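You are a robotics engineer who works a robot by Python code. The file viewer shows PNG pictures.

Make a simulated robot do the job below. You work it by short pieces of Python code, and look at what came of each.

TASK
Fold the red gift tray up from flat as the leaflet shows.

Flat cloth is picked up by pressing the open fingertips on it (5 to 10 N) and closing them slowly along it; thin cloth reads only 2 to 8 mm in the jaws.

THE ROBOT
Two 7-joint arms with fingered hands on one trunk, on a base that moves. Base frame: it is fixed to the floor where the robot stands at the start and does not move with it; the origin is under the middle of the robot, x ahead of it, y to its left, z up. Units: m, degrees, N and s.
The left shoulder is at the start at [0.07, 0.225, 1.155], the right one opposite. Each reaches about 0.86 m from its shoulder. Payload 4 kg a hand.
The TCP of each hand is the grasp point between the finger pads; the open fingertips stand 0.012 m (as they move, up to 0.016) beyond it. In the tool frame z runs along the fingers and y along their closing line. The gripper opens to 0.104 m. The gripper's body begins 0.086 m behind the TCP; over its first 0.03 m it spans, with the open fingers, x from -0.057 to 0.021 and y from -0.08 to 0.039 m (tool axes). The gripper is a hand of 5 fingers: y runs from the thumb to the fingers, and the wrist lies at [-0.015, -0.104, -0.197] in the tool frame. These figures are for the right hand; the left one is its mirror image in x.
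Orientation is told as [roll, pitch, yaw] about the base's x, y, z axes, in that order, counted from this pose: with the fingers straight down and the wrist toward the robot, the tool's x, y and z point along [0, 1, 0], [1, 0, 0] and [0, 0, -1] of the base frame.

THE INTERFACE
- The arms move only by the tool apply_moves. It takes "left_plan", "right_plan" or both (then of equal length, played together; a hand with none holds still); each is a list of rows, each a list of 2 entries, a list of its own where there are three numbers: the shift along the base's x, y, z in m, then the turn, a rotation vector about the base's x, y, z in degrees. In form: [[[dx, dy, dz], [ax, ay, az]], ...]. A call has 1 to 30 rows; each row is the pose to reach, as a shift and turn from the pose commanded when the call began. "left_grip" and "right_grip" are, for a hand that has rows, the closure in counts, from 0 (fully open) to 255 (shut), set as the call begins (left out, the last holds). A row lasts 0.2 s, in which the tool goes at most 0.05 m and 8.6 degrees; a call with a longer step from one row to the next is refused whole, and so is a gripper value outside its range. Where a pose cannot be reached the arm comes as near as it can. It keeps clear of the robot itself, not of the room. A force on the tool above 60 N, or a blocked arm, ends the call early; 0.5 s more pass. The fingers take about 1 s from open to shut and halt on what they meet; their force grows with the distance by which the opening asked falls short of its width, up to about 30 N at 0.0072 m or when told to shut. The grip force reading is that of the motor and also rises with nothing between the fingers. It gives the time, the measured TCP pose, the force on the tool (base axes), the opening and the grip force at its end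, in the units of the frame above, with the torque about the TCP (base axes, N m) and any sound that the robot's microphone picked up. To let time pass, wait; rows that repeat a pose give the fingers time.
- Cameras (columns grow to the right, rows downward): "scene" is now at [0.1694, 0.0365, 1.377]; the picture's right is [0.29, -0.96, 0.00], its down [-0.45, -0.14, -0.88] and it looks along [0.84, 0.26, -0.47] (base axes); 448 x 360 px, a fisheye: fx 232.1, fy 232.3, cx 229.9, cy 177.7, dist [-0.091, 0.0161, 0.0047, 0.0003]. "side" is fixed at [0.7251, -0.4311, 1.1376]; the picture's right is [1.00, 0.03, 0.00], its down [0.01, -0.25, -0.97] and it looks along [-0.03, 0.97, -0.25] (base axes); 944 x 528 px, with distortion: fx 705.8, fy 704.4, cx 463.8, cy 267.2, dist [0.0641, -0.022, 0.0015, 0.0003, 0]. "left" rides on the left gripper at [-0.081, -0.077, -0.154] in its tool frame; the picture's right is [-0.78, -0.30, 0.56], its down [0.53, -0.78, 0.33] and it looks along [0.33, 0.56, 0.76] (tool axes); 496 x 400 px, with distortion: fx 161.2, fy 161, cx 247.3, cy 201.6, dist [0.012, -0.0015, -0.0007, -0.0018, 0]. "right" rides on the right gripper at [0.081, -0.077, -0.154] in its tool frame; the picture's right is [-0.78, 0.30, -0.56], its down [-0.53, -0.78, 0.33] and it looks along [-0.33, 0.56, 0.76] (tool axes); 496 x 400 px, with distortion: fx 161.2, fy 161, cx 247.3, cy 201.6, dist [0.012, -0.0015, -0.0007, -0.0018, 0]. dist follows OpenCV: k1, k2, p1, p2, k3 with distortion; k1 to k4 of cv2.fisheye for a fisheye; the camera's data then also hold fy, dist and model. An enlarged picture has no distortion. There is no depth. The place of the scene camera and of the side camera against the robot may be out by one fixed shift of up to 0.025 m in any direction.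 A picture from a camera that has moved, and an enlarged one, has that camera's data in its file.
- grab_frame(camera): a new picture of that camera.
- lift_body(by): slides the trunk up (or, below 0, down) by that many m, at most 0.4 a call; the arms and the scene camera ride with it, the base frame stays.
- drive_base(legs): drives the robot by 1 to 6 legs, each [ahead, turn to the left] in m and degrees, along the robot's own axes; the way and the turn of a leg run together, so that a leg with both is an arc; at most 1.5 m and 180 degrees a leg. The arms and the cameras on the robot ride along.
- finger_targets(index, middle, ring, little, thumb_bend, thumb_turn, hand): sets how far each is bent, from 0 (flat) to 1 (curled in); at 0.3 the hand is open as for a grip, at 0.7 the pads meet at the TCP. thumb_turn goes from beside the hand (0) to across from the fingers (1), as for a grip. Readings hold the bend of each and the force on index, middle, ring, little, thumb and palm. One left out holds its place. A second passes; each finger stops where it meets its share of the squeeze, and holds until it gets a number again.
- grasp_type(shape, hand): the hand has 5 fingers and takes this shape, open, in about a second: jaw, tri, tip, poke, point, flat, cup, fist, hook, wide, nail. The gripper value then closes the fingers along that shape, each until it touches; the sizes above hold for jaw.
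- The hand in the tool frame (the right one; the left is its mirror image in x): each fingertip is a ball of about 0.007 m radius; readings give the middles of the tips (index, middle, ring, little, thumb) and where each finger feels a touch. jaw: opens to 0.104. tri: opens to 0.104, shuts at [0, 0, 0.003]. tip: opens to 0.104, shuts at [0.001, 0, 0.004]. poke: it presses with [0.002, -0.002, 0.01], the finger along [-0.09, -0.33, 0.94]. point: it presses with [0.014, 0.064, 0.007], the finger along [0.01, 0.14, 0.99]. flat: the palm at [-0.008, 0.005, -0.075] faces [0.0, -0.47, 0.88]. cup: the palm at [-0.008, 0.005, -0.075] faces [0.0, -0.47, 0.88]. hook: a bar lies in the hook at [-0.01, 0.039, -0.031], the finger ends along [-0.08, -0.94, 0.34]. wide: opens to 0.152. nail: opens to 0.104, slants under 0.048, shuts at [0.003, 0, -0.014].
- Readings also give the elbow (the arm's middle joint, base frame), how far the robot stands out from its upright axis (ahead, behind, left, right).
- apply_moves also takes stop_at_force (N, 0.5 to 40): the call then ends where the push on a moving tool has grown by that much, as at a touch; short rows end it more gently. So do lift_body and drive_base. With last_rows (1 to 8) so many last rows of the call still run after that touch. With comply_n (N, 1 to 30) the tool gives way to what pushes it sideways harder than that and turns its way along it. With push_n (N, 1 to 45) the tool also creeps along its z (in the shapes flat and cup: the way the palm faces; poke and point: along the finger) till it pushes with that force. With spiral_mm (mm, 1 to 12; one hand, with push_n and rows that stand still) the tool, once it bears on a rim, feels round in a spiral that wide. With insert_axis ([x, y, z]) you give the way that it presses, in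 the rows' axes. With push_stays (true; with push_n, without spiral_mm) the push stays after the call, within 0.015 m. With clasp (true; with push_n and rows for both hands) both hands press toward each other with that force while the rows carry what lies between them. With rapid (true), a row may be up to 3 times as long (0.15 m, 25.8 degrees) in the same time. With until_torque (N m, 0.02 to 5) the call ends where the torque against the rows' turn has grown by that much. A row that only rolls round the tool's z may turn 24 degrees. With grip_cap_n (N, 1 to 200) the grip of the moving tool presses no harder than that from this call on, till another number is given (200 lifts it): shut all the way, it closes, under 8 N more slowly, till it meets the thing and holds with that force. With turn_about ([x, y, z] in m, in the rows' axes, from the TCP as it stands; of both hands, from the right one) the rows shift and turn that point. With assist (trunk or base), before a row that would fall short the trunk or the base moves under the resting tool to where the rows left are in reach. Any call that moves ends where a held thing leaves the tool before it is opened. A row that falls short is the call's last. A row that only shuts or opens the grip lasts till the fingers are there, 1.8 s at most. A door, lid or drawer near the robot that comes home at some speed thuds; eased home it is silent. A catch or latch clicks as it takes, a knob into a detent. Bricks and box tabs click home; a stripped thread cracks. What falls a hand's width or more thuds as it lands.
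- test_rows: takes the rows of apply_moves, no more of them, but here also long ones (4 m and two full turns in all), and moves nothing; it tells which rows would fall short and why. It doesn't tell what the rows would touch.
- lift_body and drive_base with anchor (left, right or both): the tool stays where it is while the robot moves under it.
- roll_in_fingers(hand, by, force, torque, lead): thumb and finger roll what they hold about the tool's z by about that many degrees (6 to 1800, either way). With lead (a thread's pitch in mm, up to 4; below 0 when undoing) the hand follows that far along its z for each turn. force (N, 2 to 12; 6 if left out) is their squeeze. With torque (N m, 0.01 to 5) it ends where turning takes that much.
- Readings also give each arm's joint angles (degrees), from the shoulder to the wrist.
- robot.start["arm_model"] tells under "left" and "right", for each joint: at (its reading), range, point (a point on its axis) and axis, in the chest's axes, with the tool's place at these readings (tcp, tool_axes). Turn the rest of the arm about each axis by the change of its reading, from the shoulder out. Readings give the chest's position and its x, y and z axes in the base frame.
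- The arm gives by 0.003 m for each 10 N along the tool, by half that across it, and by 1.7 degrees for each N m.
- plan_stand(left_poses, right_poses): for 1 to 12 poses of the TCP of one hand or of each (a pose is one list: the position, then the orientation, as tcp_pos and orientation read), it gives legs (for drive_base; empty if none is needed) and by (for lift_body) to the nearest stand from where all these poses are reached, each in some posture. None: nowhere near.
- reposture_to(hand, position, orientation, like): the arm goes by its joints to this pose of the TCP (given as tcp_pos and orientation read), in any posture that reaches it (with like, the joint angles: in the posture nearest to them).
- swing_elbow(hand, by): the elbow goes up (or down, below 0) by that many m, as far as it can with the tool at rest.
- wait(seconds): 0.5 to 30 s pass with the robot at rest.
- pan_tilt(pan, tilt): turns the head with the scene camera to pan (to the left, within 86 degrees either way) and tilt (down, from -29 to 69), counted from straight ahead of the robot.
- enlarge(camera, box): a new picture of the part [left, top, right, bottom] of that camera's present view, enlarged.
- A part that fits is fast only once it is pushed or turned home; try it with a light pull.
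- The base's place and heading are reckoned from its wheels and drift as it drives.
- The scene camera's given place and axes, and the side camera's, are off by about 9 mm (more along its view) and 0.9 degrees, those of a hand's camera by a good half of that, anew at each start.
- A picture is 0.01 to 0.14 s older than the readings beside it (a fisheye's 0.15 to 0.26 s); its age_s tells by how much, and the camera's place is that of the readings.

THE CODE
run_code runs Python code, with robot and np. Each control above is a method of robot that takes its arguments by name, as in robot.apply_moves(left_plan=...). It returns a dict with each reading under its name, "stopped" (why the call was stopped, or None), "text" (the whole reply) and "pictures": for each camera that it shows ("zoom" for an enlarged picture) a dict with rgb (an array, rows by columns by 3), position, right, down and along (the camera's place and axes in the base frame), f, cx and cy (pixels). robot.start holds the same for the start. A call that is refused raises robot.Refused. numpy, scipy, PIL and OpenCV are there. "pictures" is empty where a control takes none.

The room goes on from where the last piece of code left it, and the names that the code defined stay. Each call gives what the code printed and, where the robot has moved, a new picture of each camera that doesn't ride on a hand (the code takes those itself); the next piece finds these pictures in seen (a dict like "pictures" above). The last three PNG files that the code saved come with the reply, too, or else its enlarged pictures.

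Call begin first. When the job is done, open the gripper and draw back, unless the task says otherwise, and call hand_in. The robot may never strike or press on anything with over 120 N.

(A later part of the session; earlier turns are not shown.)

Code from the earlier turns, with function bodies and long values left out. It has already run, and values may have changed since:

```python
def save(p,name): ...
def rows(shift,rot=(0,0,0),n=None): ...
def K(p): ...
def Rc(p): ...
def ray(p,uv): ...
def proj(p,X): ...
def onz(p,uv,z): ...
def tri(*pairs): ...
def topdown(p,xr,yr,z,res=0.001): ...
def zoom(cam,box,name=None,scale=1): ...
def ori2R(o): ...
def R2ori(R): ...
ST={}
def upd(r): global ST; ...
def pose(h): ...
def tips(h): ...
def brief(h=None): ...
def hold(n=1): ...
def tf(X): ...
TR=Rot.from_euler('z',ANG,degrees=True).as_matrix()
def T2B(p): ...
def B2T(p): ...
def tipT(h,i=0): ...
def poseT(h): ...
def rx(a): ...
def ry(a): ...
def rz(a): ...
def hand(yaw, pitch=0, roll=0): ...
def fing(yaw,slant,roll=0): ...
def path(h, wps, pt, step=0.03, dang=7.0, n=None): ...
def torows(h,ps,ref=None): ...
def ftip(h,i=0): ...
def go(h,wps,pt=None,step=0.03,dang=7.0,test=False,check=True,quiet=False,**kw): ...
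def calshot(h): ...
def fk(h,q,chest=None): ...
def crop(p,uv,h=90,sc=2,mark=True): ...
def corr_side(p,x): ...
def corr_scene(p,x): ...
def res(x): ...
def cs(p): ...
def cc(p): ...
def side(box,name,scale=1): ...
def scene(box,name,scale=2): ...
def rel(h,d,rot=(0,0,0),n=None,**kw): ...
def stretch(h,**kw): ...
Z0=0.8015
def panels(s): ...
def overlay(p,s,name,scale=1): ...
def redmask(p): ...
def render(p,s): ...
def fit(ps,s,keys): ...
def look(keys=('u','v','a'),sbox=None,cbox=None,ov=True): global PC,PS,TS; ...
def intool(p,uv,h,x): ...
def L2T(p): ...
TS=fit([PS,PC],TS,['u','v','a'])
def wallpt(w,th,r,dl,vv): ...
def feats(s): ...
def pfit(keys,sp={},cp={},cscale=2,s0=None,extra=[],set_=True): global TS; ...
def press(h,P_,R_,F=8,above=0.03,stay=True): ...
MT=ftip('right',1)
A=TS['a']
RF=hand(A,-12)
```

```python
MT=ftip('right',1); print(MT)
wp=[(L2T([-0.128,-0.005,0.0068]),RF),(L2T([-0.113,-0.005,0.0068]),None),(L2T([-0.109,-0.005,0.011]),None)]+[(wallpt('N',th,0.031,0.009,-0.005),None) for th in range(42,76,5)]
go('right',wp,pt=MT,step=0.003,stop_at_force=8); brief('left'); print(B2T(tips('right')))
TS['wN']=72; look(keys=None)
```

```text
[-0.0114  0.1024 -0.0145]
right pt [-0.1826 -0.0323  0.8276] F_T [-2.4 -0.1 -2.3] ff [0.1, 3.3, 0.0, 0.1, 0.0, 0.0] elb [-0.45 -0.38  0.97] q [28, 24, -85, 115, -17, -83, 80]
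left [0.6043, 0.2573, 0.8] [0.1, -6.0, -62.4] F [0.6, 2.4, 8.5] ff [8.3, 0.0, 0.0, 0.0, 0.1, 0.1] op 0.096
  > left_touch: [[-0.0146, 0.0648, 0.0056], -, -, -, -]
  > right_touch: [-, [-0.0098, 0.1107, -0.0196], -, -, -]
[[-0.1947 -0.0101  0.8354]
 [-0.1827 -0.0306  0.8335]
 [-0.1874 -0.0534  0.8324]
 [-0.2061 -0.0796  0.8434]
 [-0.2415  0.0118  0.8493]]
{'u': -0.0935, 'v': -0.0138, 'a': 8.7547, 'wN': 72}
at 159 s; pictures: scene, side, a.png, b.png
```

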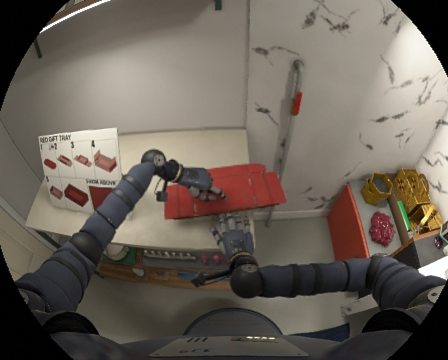

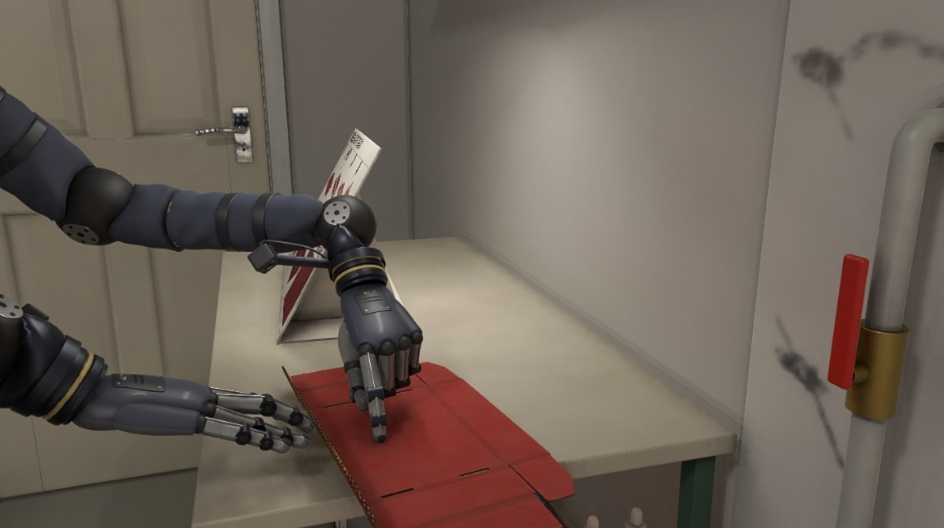

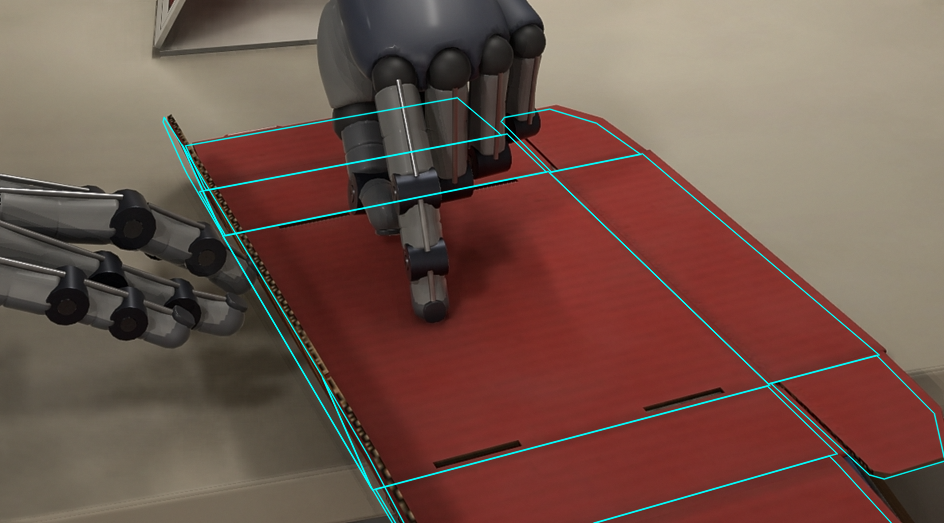

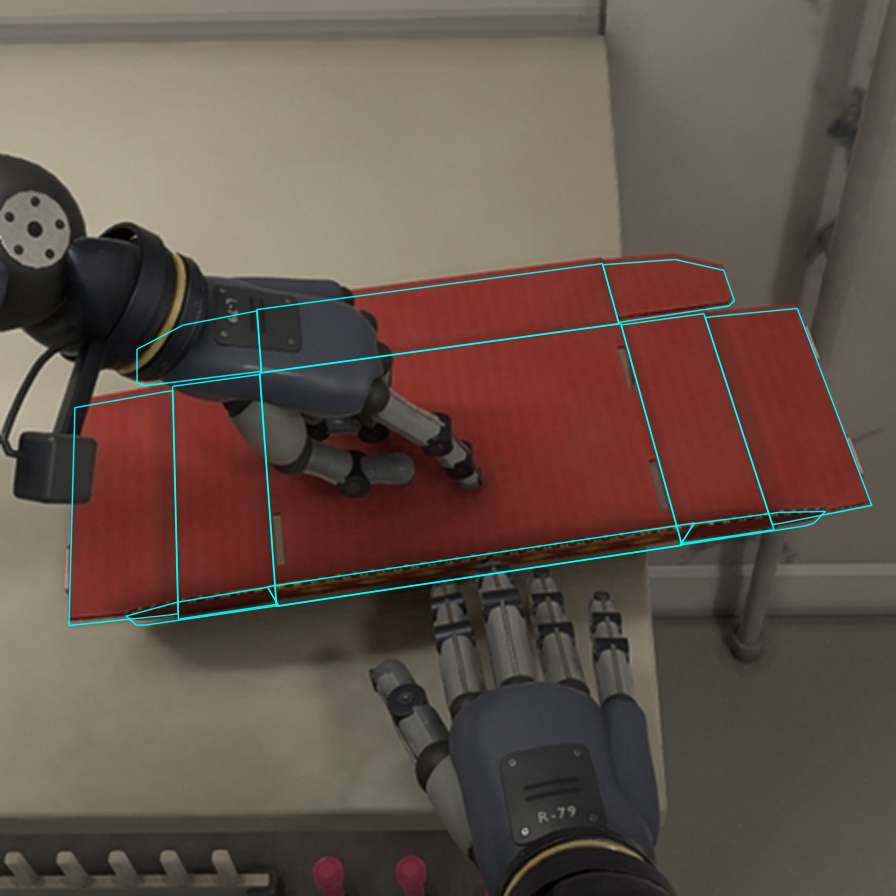

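```python
TS['u']+=0.002
wp=[(wallpt('N',th,0.028,0.009,-0.005),None) for th in range(77,113,5)]
go('right',wp,pt=MT,step=0.003,stop_at_force=8); print(B2T(tips('right')))
TS['wN']=112; look(keys=None); overlay(PS,TS,'c.png'); PS_over=PS
go('right',[(L2T([-0.11,-0.005,0.03]),None)],pt=MT,step=0.01)
TS['wN']=88; look(keys=None)
```

```text
right pt [-0.1587 -0.0299  0.8345] F_T [-2.2  0.2  0.7] ff [0.0, 1.9, 0.1, 0.0, 0.0, 0.0] elb [-0.43 -0.38  0.97] q [30, 24, -83, 113, -15, -81, 79]
[[-0.1708 -0.0077  0.8422]
 [-0.1566 -0.0291  0.8422]
 [-0.1635 -0.051   0.8392]
 [-0.1824 -0.0772  0.8499]
 [-0.2178  0.0142  0.8556]]
{'u': -0.0915, 'v': -0.0138, 'a': 8.7547, 'wN': 112}
right pt [-0.1989 -0.0346  0.8302] F_T [-0.6  0.3  0.4] ff [0.0, 0.0, 0.0, 0.1, 0.0, 0.0] elb [-0.45 -0.38  0.97] q [27, 25, -86, 117, -20, -84, 80]
{'u': -0.0915, 'v': -0.0138, 'a': 8.7547, 'wN': 88}
at 163 s; pictures: scene, side, c.png, a.png, b.png
```

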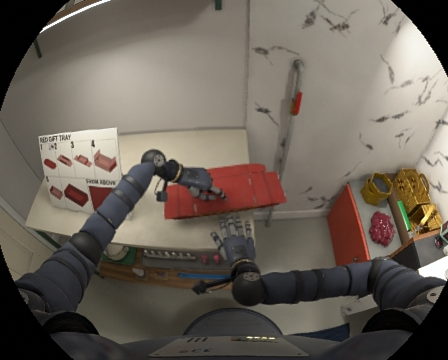

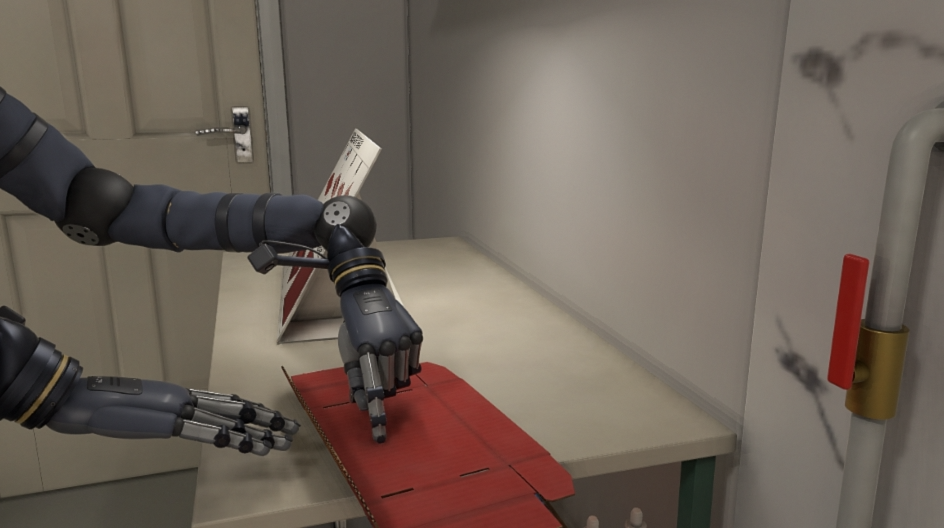

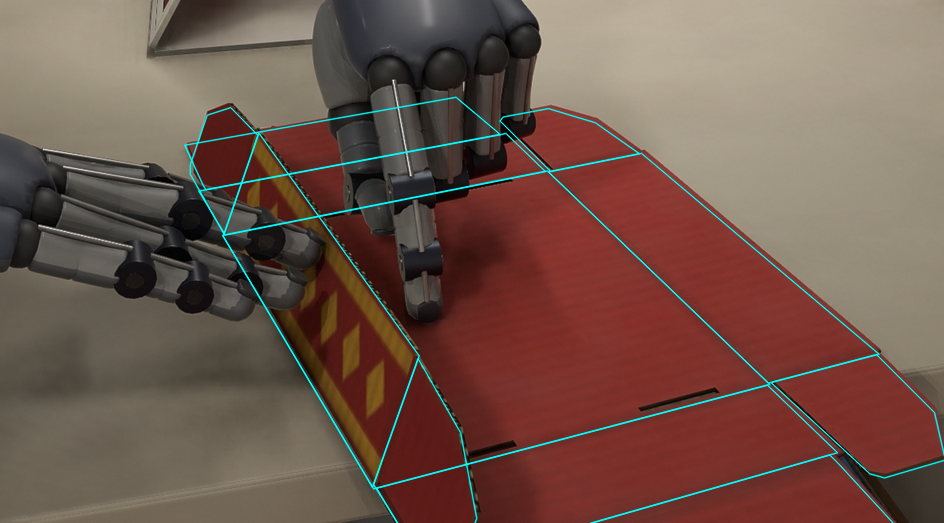

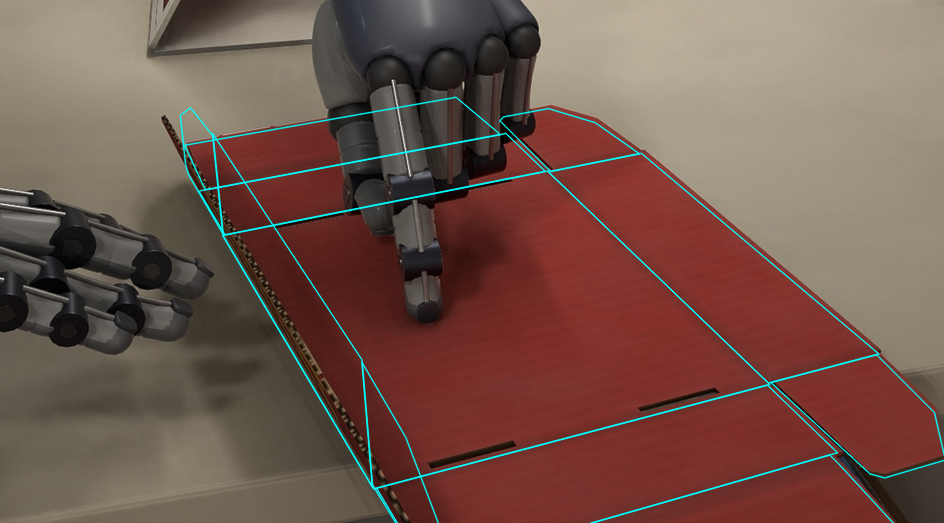

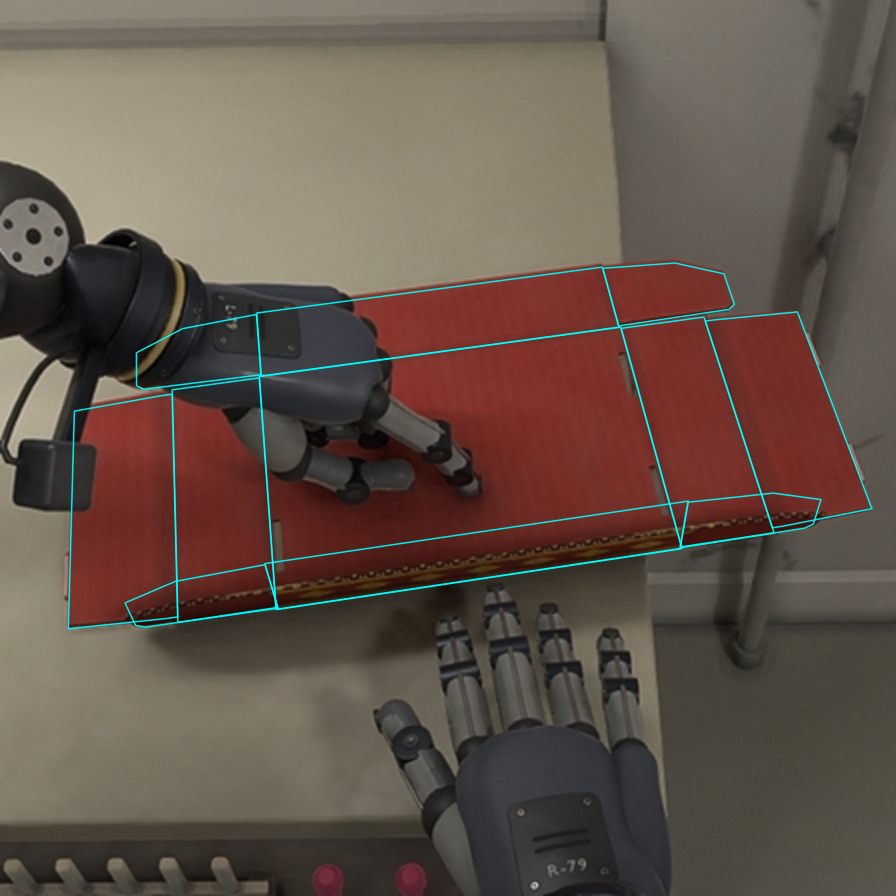

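```python
rel('left',[0,0,0.012])
press('left',L2T([0.002,0,0]),hand(-90+TS['a'],-5),F=9,above=0.012)
MT=ftip('right',1); RF2=hand(A,5)
wp=[(wallpt('N',65,0.03,0.012,-0.005),RF2)]
go('right',wp,pt=MT,step=0.01)
wp=[(wallpt('N',th,0.030,0.009,-0.005),None) for th in range(70,136,5)]
go('right',wp,pt=MT,step=0.003,stop_at_force=8); print(B2T(tips('right')))
upd(robot.wait(seconds=2))
TS['wN']=135; look(keys=None); overlay(PS,TS,'c.png')
go('right',[(wallpt('N',110,0.034,0.012,-0.005),None),(L2T([-0.11,-0.005,0.035]),None)],pt=MT,step=0.01)
TS['wN']=88; look(keys=None)
```

```text
left tcp [-0.1088  0.045   0.8058] F_T [-0.5  0.3  0.8] ff [0.2, 0.0, 0.1, 0.0, 0.0, 0.0] elb [-0.39  0.3   1.  ]
STOPPED stopped in row 14 (left hand): the force on the tool changed by as much as was asked; the commanded pose now lies on the row's line, as far along as the tool got
left tcp [-0.0857  0.047   0.7996] F_T [-0.1  1.9  6.9] ff [7.4, 0.0, 0.0, 0.1, 0.0, 0.1] elb [-0.38  0.29  1.01]
[-0.0885 -0.0167  0.8061] ['left_touch: [[-0.0147, 0.0633, 0.0053], -, -, -, -]'] [-0.0123, 0.0629, -0.0002]
right pt [-0.1851 -0.0332  0.8229] F_T [-0.1 -0.1 -0.7] ff [0.0, 0.1, 0.1, 0.1, 0.0, 0.1] elb [-0.43 -0.37  0.98] q [31, 22, -76, 117, 6, -91, 70]
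right pt [-0.1474 -0.0285  0.8316] F_T [-2.4  0.3  2.2] ff [0.0, 2.9, 0.0, 0.1, 0.0, 0.0] elb [-0.41 -0.36  0.98] q [35, 21, -74, 112, 10, -88, 68]
[[-0.1609 -0.0068  0.8366]
 [-0.1432 -0.0276  0.8359]
 [-0.1544 -0.0502  0.8333]
 [-0.1691 -0.0759  0.85  ]
 [-0.2021  0.0158  0.8624]]
{'u': -0.0915, 'v': -0.0138, 'a': 8.7547, 'wN': 135}
right pt [-0.2004 -0.0356  0.8339] F_T [ 0.3 -0.2 -0.6] ff [0.0, 0.0, 0.1, 0.1, 0.0, 0.1] elb [-0.43 -0.37  0.98] q [31, 23, -77, 121, 6, -94, 72]
{'u': -0.0915, 'v': -0.0138, 'a': 8.7547, 'wN': 88}
at 178 s; pictures: scene, side, c.png, a.png, b.png
```

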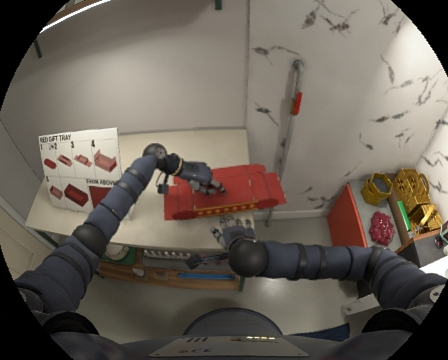

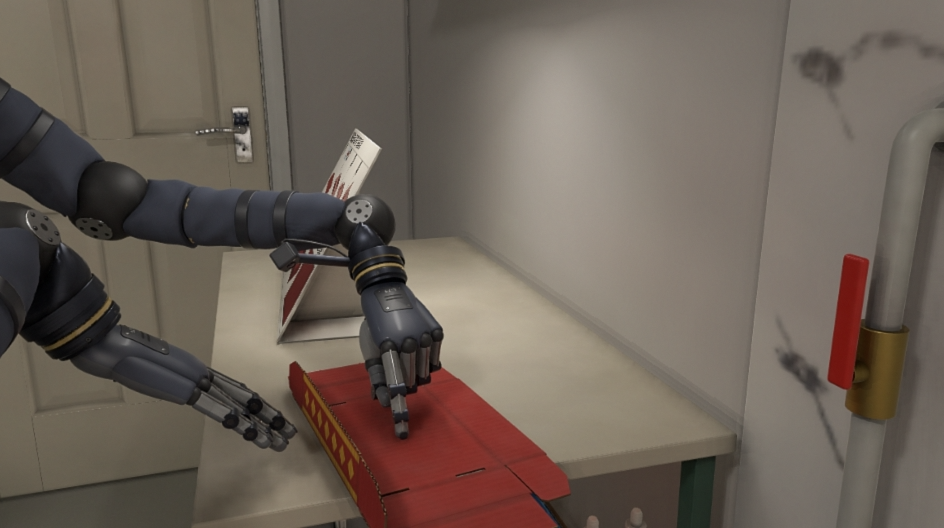

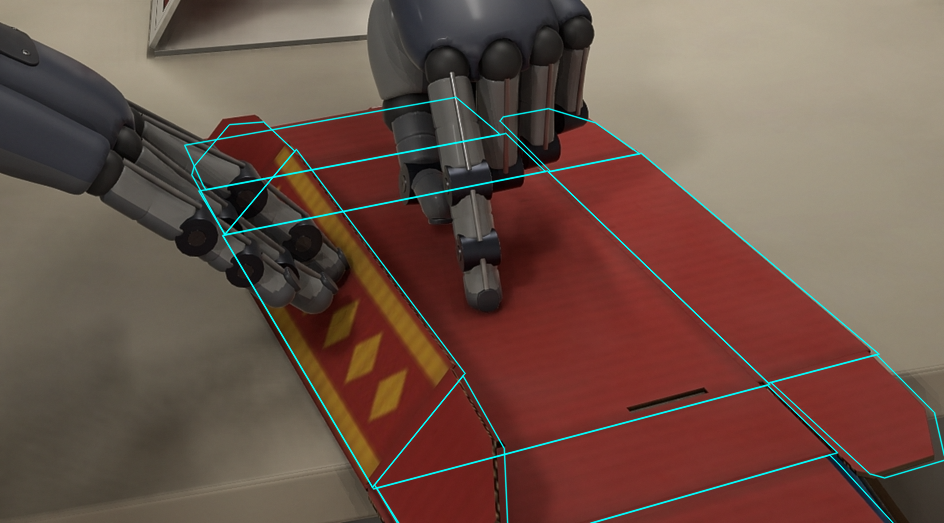

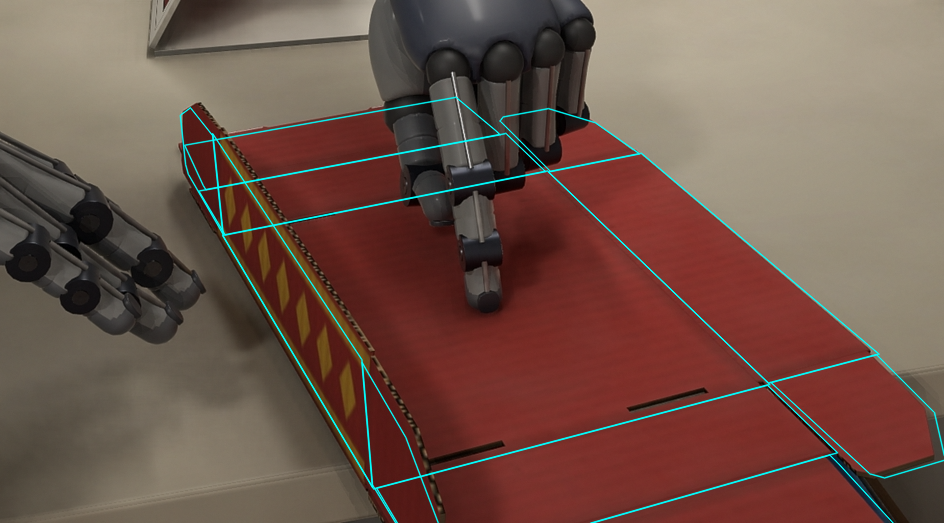

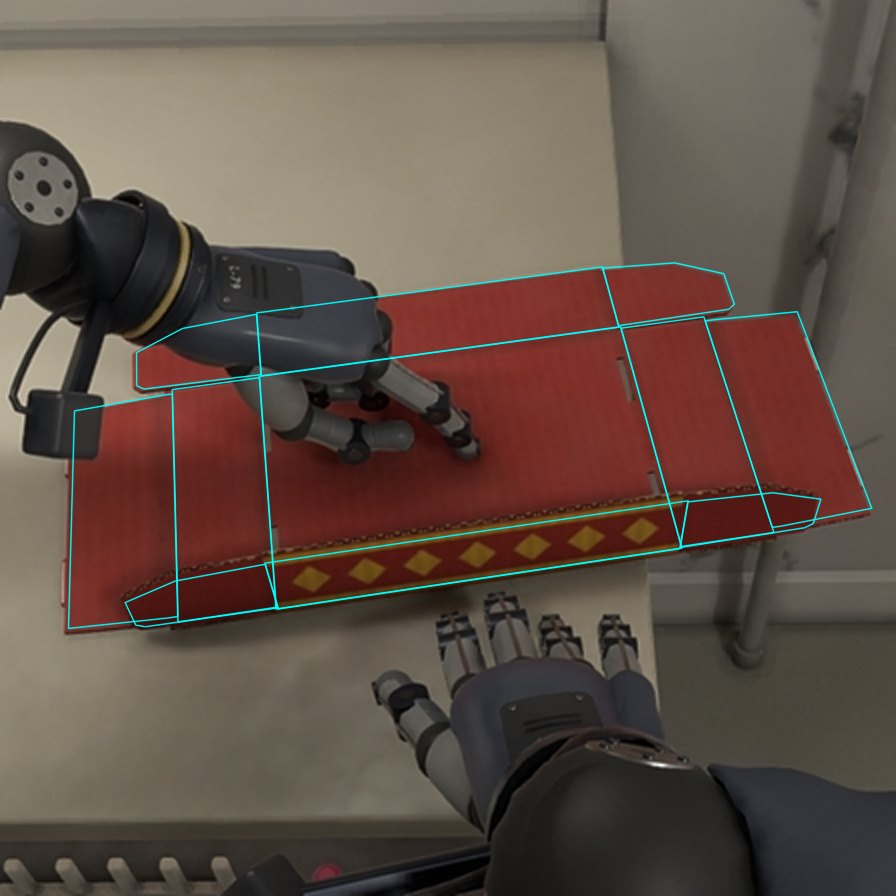

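```python
go('right',[((-0.27,-0.10,0.88),None),((-0.2,-0.26,0.93),hand(25,0))],pt=MT)
rel('left',[0,0,0],n=4,push_n=4)
rel('left',[-0.032,-0.030,0],n=16,push_n=4)
TS.update(u=-0.123,v=-0.044,wN=94)
upd(robot.grasp_type(shape='hook',hand='right')); upd(robot.wait(seconds=0.8)); print(ST['right_fingertips'])
look()
```

```text
TEST right hand would fall short: row 6, 7, 8, 9, 10, 11 (row 6: joint 4 at its end (1 is at the shoulder); short by 0.029 m and 2.0 degrees; another posture of the arm reaches the last pose; with assist the robot looks for a place from which the rows are in reach)
left tcp [-0.0852  0.046   0.8006] F_T [0.2 0.  5.8] ff [5.7, 0.0, 0.0, 0.0, 0.1, 0.0] elb [-0.38  0.28  1.01]
left tcp [-0.1165  0.0183  0.8008] F_T [2.1 1.6 3.5] ff [3.5, 0.0, 0.0, 0.0, 0.0, 0.0] elb [-0.39  0.29  1.  ]
[[0.008, 0.0341, -0.0158], [-0.0111, 0.0366, -0.0104], [-0.0276, 0.0307, -0.0156], [-0.0469, 0.0208, -0.0309], [0.0492, 0.0481, -0.0422]]
{'u': -0.1232, 'v': -0.0379, 'a': 8.9271, 'wN': 94}
at 184 s; pictures: scene, side, a.png, b.png
```

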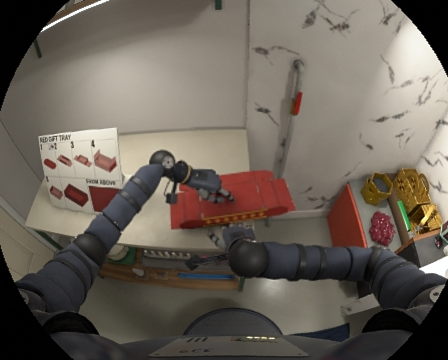

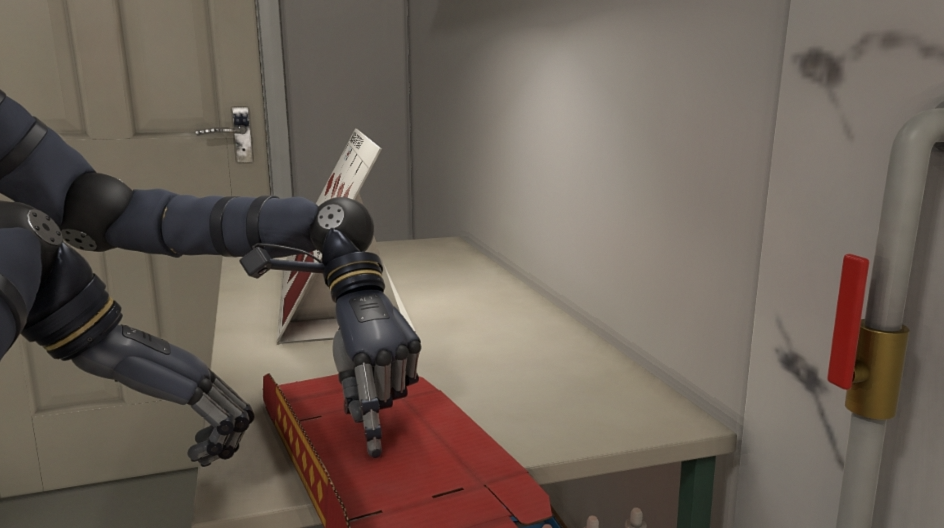

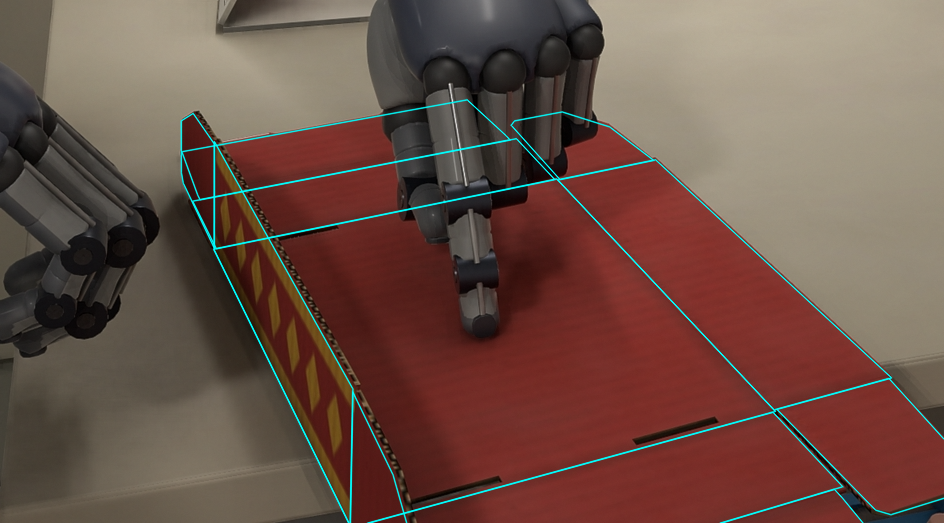

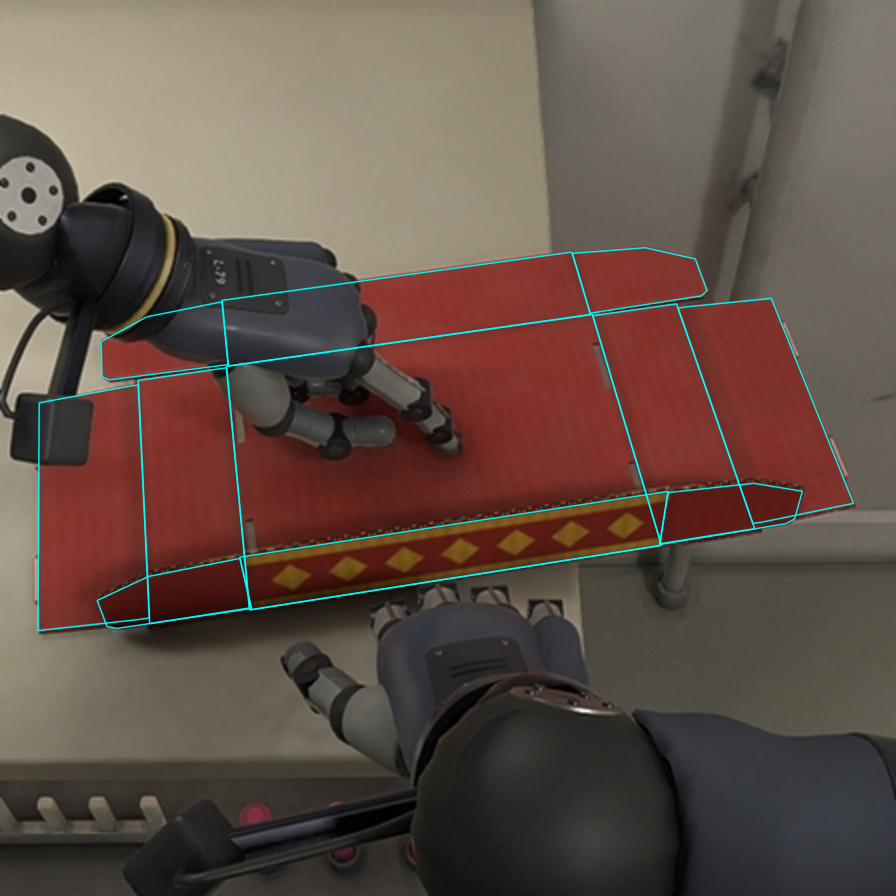

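```python
brief('right'); print(B2T(tips('right')))
_go=go
def go(*a,**k):
    r=_go(*a,**k)
    if not r and not k.get('test'): raise RuntimeError('not in reach')
    return r
rel('right',[0,0,0.06])
go('right',[((-0.16,-0.2,0.90),hand(25,10))])
rel('left',[0,0,0],n=4,push_n=4)
rel('left',[0,-0.015,0],n=8,push_n=4)
TS.update(v=-0.051)
look()
```

```text
right [0.4428, 0.1118, 0.8245] [0.1, 5.2, 27.5] F [0.2, -0.2, -0.3] ff [0.1, 0.0, 0.0, 0.0, 0.1, 0.0] op 0.0399
  > left_touch: [[-0.0139, 0.062, 0.0047], -, -, -, -]
[[-0.2726 -0.0268  0.8372]
 [-0.2677 -0.0454  0.8315]
 [-0.2705 -0.0625  0.8372]
 [-0.2759 -0.0829  0.8533]
 [-0.2627  0.0163  0.8623]]
right tcp [-0.3065 -0.0394  0.881 ] F_T [ 1.   0.6 -0.5] ff [0.0, 0.0, 0.0, 0.1, 0.0, 0.0] elb [-0.4  -0.36  0.99]
right pt [-0.161  -0.2005  0.903 ] F_T [ 0.2  0.  -0.9] ff [0.0, 0.0, 0.0, 0.0, 0.1, 0.1] elb [-0.44 -0.51  1.09] q [43, 52, -58, 116, 48, -71, 32]
left tcp [-0.1166  0.0179  0.7996] F_T [0.7 0.7 3.9] ff [3.7, 0.1, 0.0, 0.0, 0.1, 0.0] elb [-0.39  0.29  1.  ]
left tcp [-0.1178  0.0033  0.8012] F_T [0.7 1.8 3.1] ff [2.9, 0.0, 0.1, 0.1, 0.0, 0.0] elb [-0.39  0.28  0.99]
{'u': -0.1238, 'v': -0.0519, 'a': 8.7656, 'wN': 94}
at 191 s; pictures: scene, side, a.png, b.png
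```

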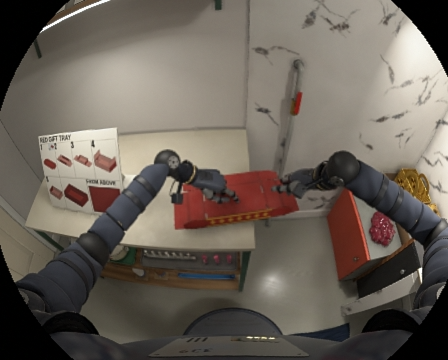

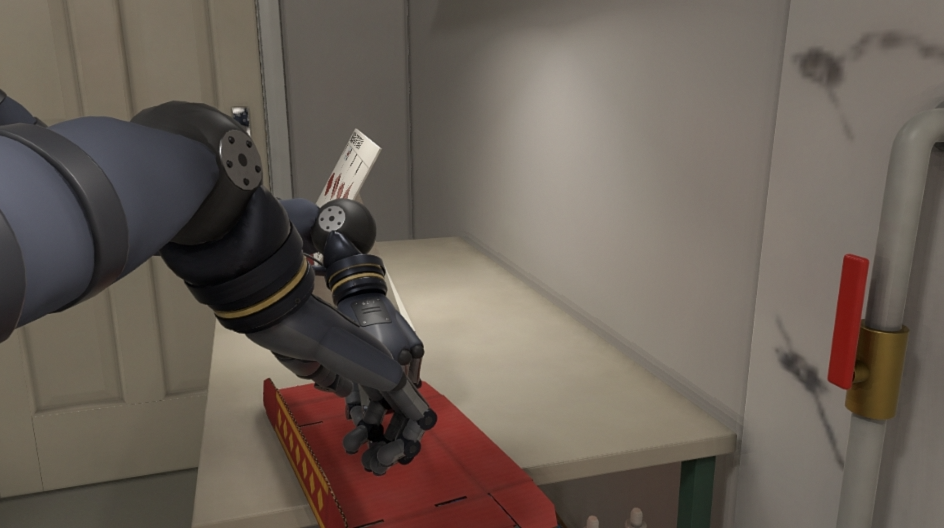

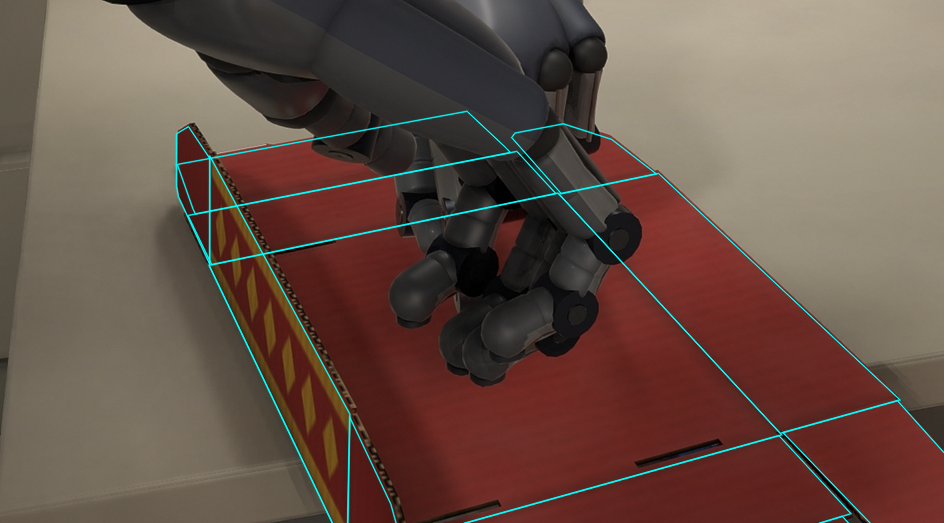

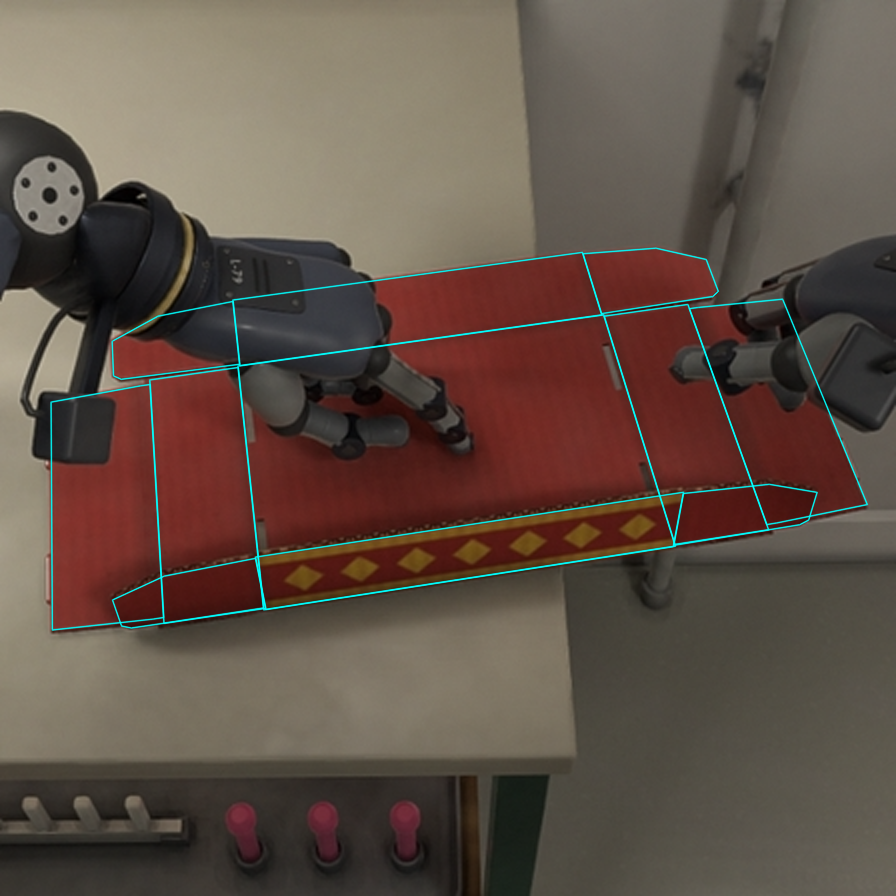

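```python
rel('left',[0,0,0.012])
press('left',L2T([-0.026,-0.02,0]),hand(-90+TS['a'],-5),F=10,above=0.012)
RH=hand(35,8,7); IT=ftip('right')
go('right',[(L2T([0.135,-0.093,0.07]),RH),(L2T([0.135,-0.093,0.015]),RH)],pt=IT)
go('right',[(L2T([0.135,-0.093,-0.011]),RH)],pt=IT,step=0.004,stop_at_force=3)
print(B2T(tips('right')))
go('right',[(L2T([0.106,-0.087,-0.011]),RH)],pt=IT,step=0.003,stop_at_force=3)
print(B2T(tips('right')))
look(keys=None,ov=False)
save(robot.grab_frame(camera='right')['pictures']['right'],'c.png')
```

```text
left tcp [-0.1176  0.0046  0.811 ] F_T [-0.1  0.   0.1] ff [0.1, 0.1, 0.1, 0.1, 0.0, 0.0] elb [-0.39  0.28  1.  ]
STOPPED stopped in row 14 (left hand): the force on the tool changed by as much as was asked; the commanded pose now lies on the row's line, as far along as the tool got
left tcp [-0.1406 -0.0144  0.7987] F_T [-0.4  3.6  9.4] ff [8.5, 0.0, 0.0, 0.1, 0.0, 0.1] elb [-0.4   0.28  0.99]
[-0.145  -0.0785  0.8055] ['left_touch: [[-0.0151, 0.064, 0.0033], -, -, -, -]'] [-0.0141, 0.063, -0.0001]
right pt [ 0.0245 -0.1245  0.8157] F_T [ 0.2 -0.6  0.1] ff [0.0, 0.1, 0.0, 0.1, 0.0, 0.0] elb [-0.32 -0.34  1.06] q [54, 16, -56, 48, 64, -55, -12]
right pt [ 0.0239 -0.126   0.7931] F_T [ 0.1 -3.1  0.3] ff [2.0, 0.0, 0.0, 0.1, 0.1, 0.1] elb [-0.33 -0.33  1.05] q [53, 15, -56, 44, 64, -52, -15]
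STOPPED stopped in row 7 (right hand): the force on the tool changed by as much as was asked; the commanded pose now lies on the row's line, as far along as the tool got
[[ 0.0239 -0.126   0.7931]
 [ 0.0355 -0.1402  0.7851]
 [ 0.0408 -0.1572  0.789 ]
 [ 0.0462 -0.1791  0.8031]
 [ 0.0173 -0.0847  0.8222]]
right pt [ 0.019  -0.1261  0.7925] F_T [-0.7 -3.5  1.5] ff [3.3, 0.1, 0.0, 0.1, 0.0, 0.1] elb [-0.33 -0.34  1.05] q [52, 16, -56, 47, 63, -52, -12]
STOPPED stopped in row 4 (right hand): the force on the tool changed by as much as was asked; the commanded pose now lies on the row's line, as far along as the tool got
[[ 0.0188 -0.1271  0.7936]
 [ 0.0306 -0.1404  0.7846]
 [ 0.0356 -0.1575  0.7885]
 [ 0.0408 -0.1795  0.8026]
 [ 0.0127 -0.0848  0.8215]]
{'u': -0.1238, 'v': -0.0519, 'a': 8.7656, 'wN': 94}
at 205 s; pictures: scene, side, a.png, b.png, c.png
```

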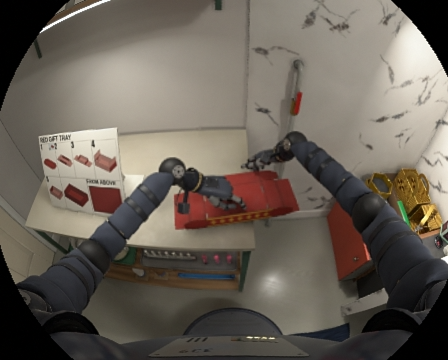

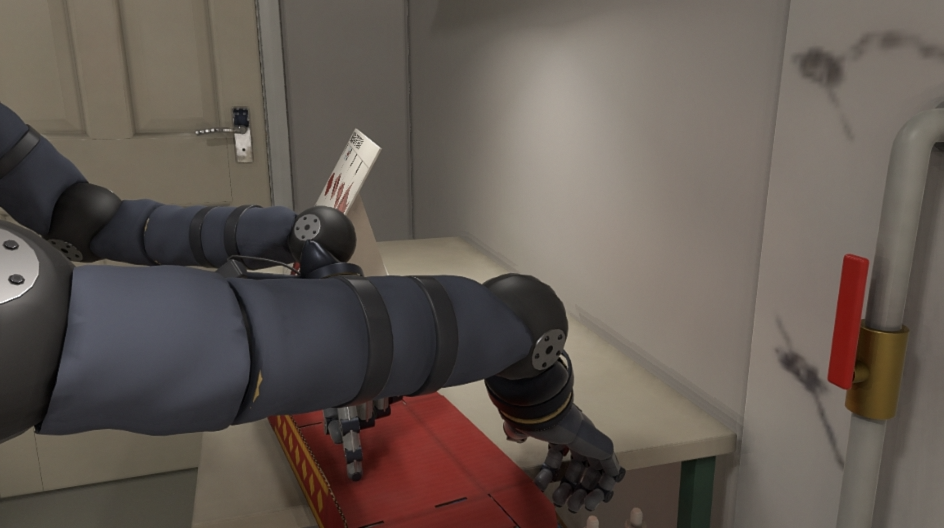

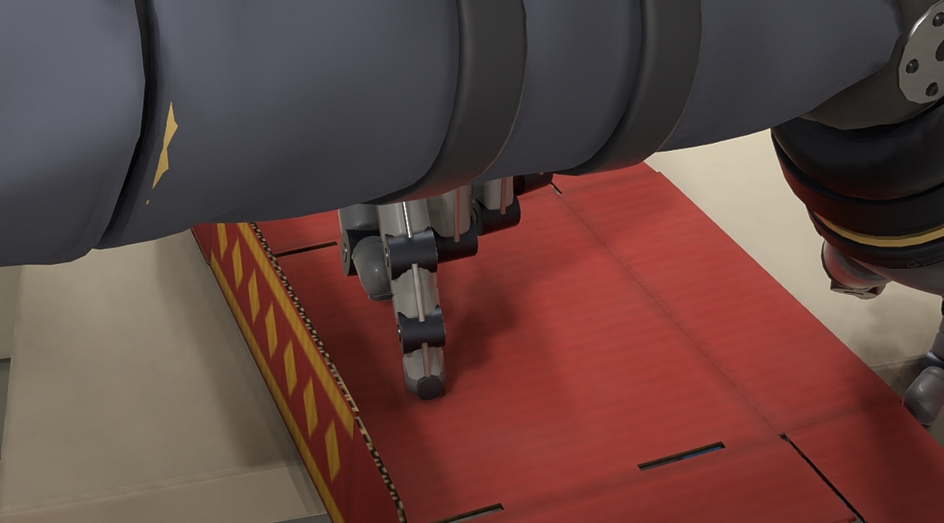

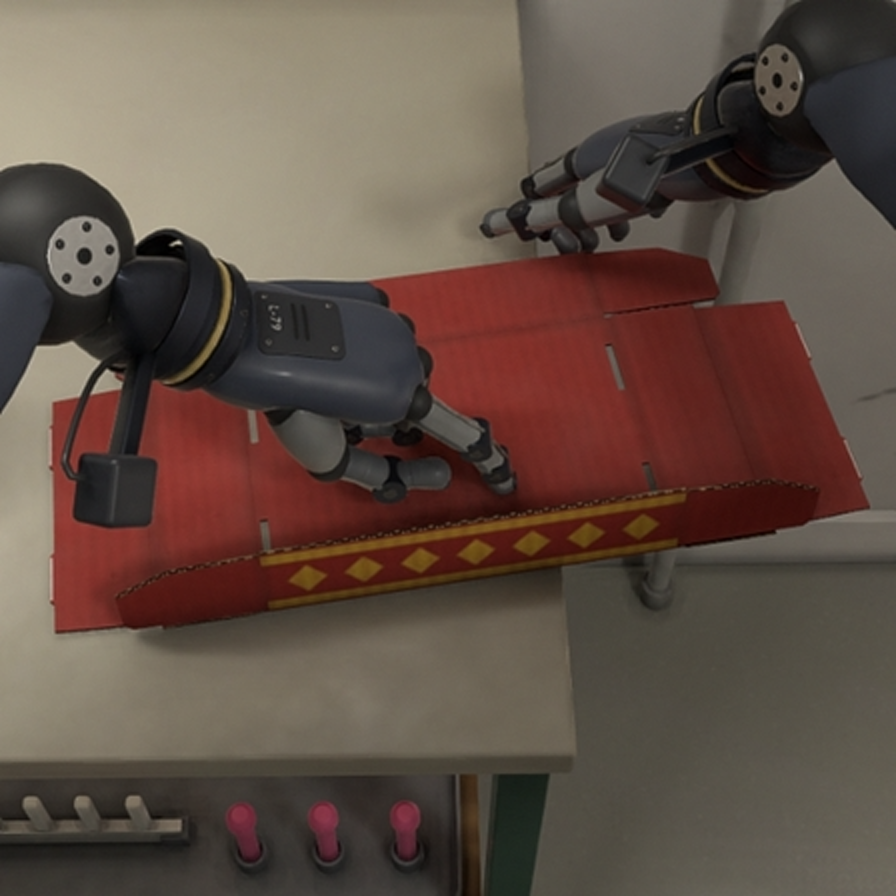

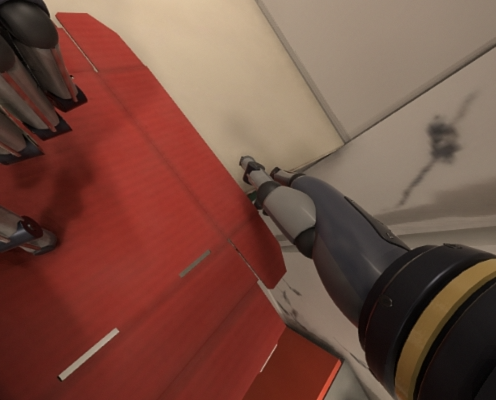

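```python
RH=hand(30,8,7)
go('right',[((0.02,-0.131,0.7905),RH)],pt=IT,step=0.004)
go('right',[((-0.004,-0.129,0.7905),RH)],pt=IT,step=0.003,stop_at_force=3)
print(B2T(tips('right')))
def T2L(p): return (np.array(p)-np.array([TS['u'],TS['v'],Z0]))@rz(TS['a'])
print(T2L(B2T(tips('right'))))
look(keys=('u','v','a'),ov=False)
```

```text
right pt [ 0.019  -0.128   0.7899] F_T [ 0.1  0.5 -0.4] ff [0.1, 0.0, 0.0, 0.1, 0.1, 0.0] elb [-0.33 -0.34  1.05] q [52, 16, -57, 48, 60, -52, -7]
right pt [-0.0033 -0.1287  0.7905] F_T [0.7 1.2 0.1] ff [0.4, 0.0, 0.1, 0.0, 0.0, 0.0] elb [-0.35 -0.36  1.04] q [48, 21, -57, 59, 57, -53, 0]
[[-0.0042 -0.1292  0.7917]
 [ 0.007  -0.1439  0.7826]
 [ 0.0108 -0.1613  0.7865]
 [ 0.0143 -0.1835  0.8007]
 [-0.0065 -0.0869  0.8194]]
[[ 0.1064 -0.0947 -0.0098]
 [ 0.1153 -0.1108 -0.0189]
 [ 0.1164 -0.1286 -0.015 ]
 [ 0.1164 -0.1511 -0.0008]
 [ 0.1106 -0.0525  0.0179]]
{'u': -0.1244, 'v': -0.0531, 'a': 8.7636, 'wN': 94}
at 208 s; pictures: scene, side, a.png, b.png
```

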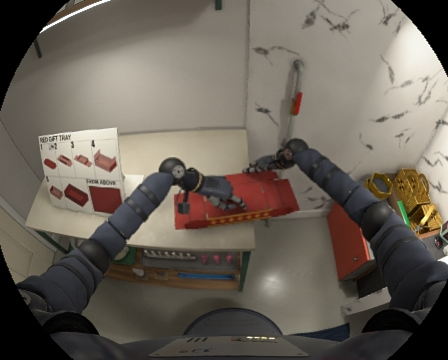

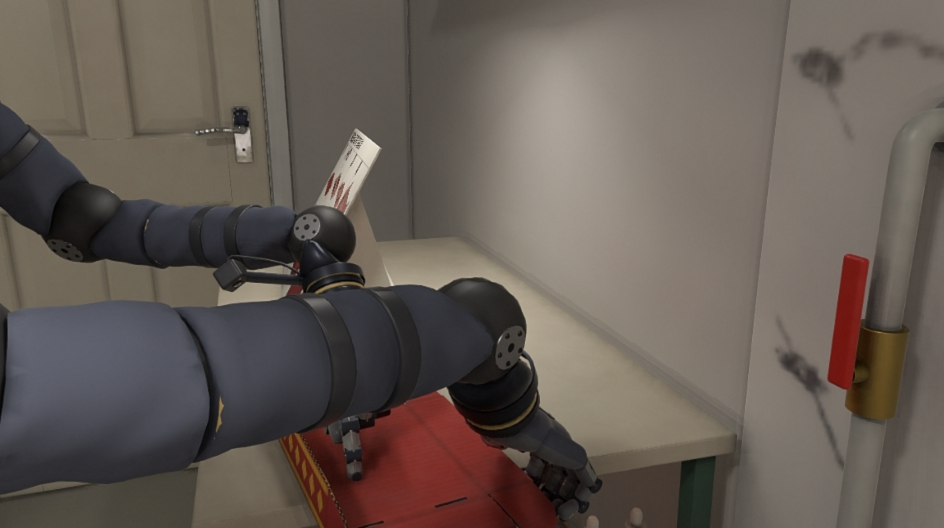

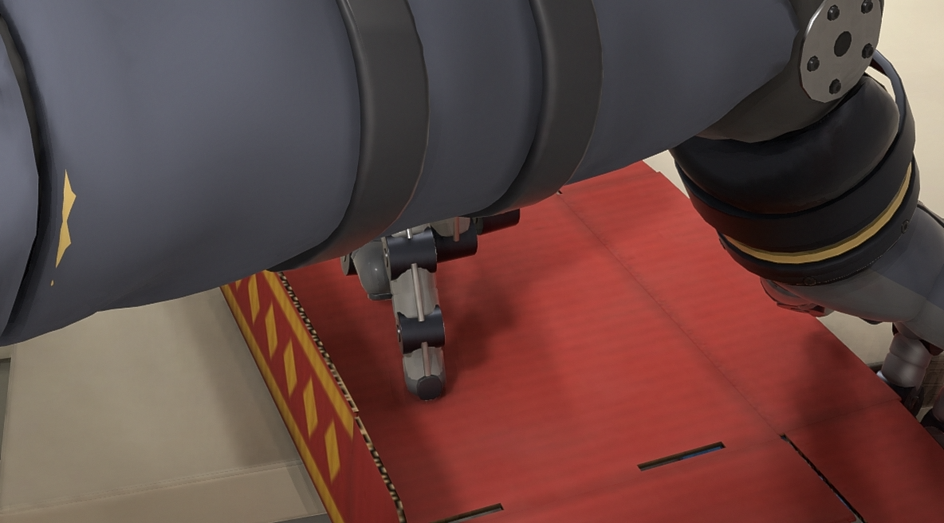

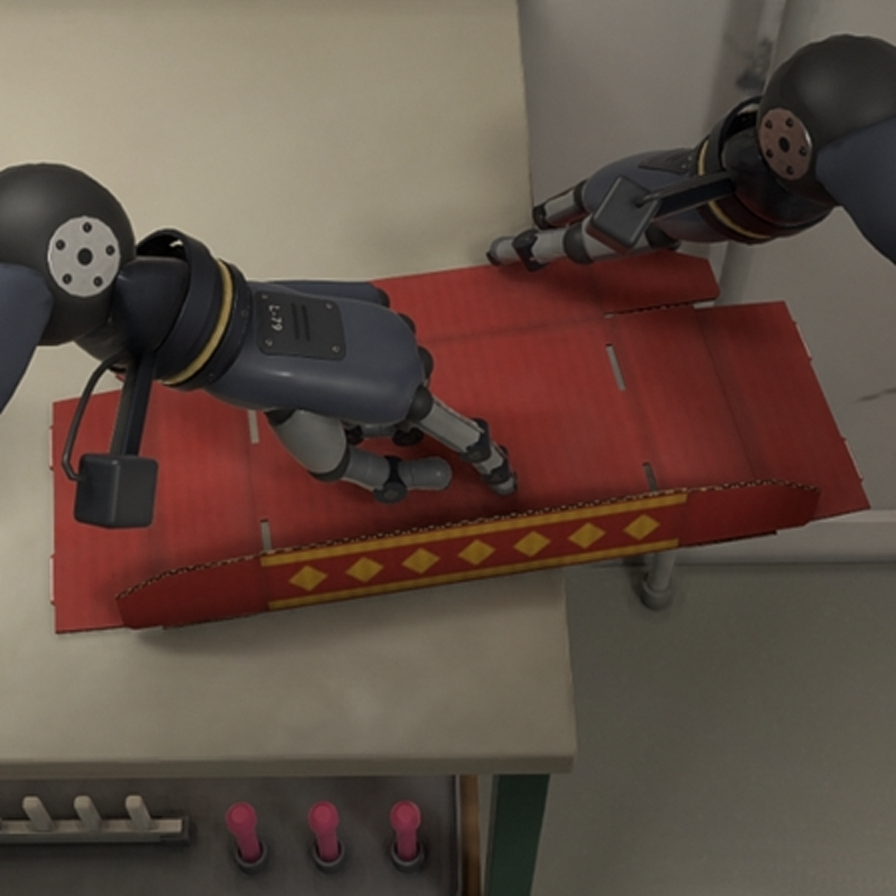

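```python
wp=[(wallpt('F',th,0.033,0.009,-0.093),None) for th in range(5,56,5)]
go('right',wp,pt=IT,step=0.003,stop_at_force=8); print(T2L(B2T(tips('right'))))
TS['wF']=55; look(keys=None)
```

```text
right pt [-0.0111 -0.1305  0.8214] F_T [ 3.4 -0.1 -3. ] ff [3.9, 0.1, 0.0, 0.0, 0.0, 0.0] elb [-0.36 -0.38  1.04] q [49, 24, -56, 67, 56, -57, 5]
[[ 0.1006 -0.0936  0.0206]
 [ 0.108  -0.1104  0.012 ]
 [ 0.109  -0.1282  0.0159]
 [ 0.1089 -0.1507  0.03  ]
 [ 0.1037 -0.052   0.0488]]
{'u': -0.1244, 'v': -0.0531, 'a': 8.7636, 'wN': 94, 'wF': 55}
at 211 s; pictures: scene, side, a.png, b.png
```

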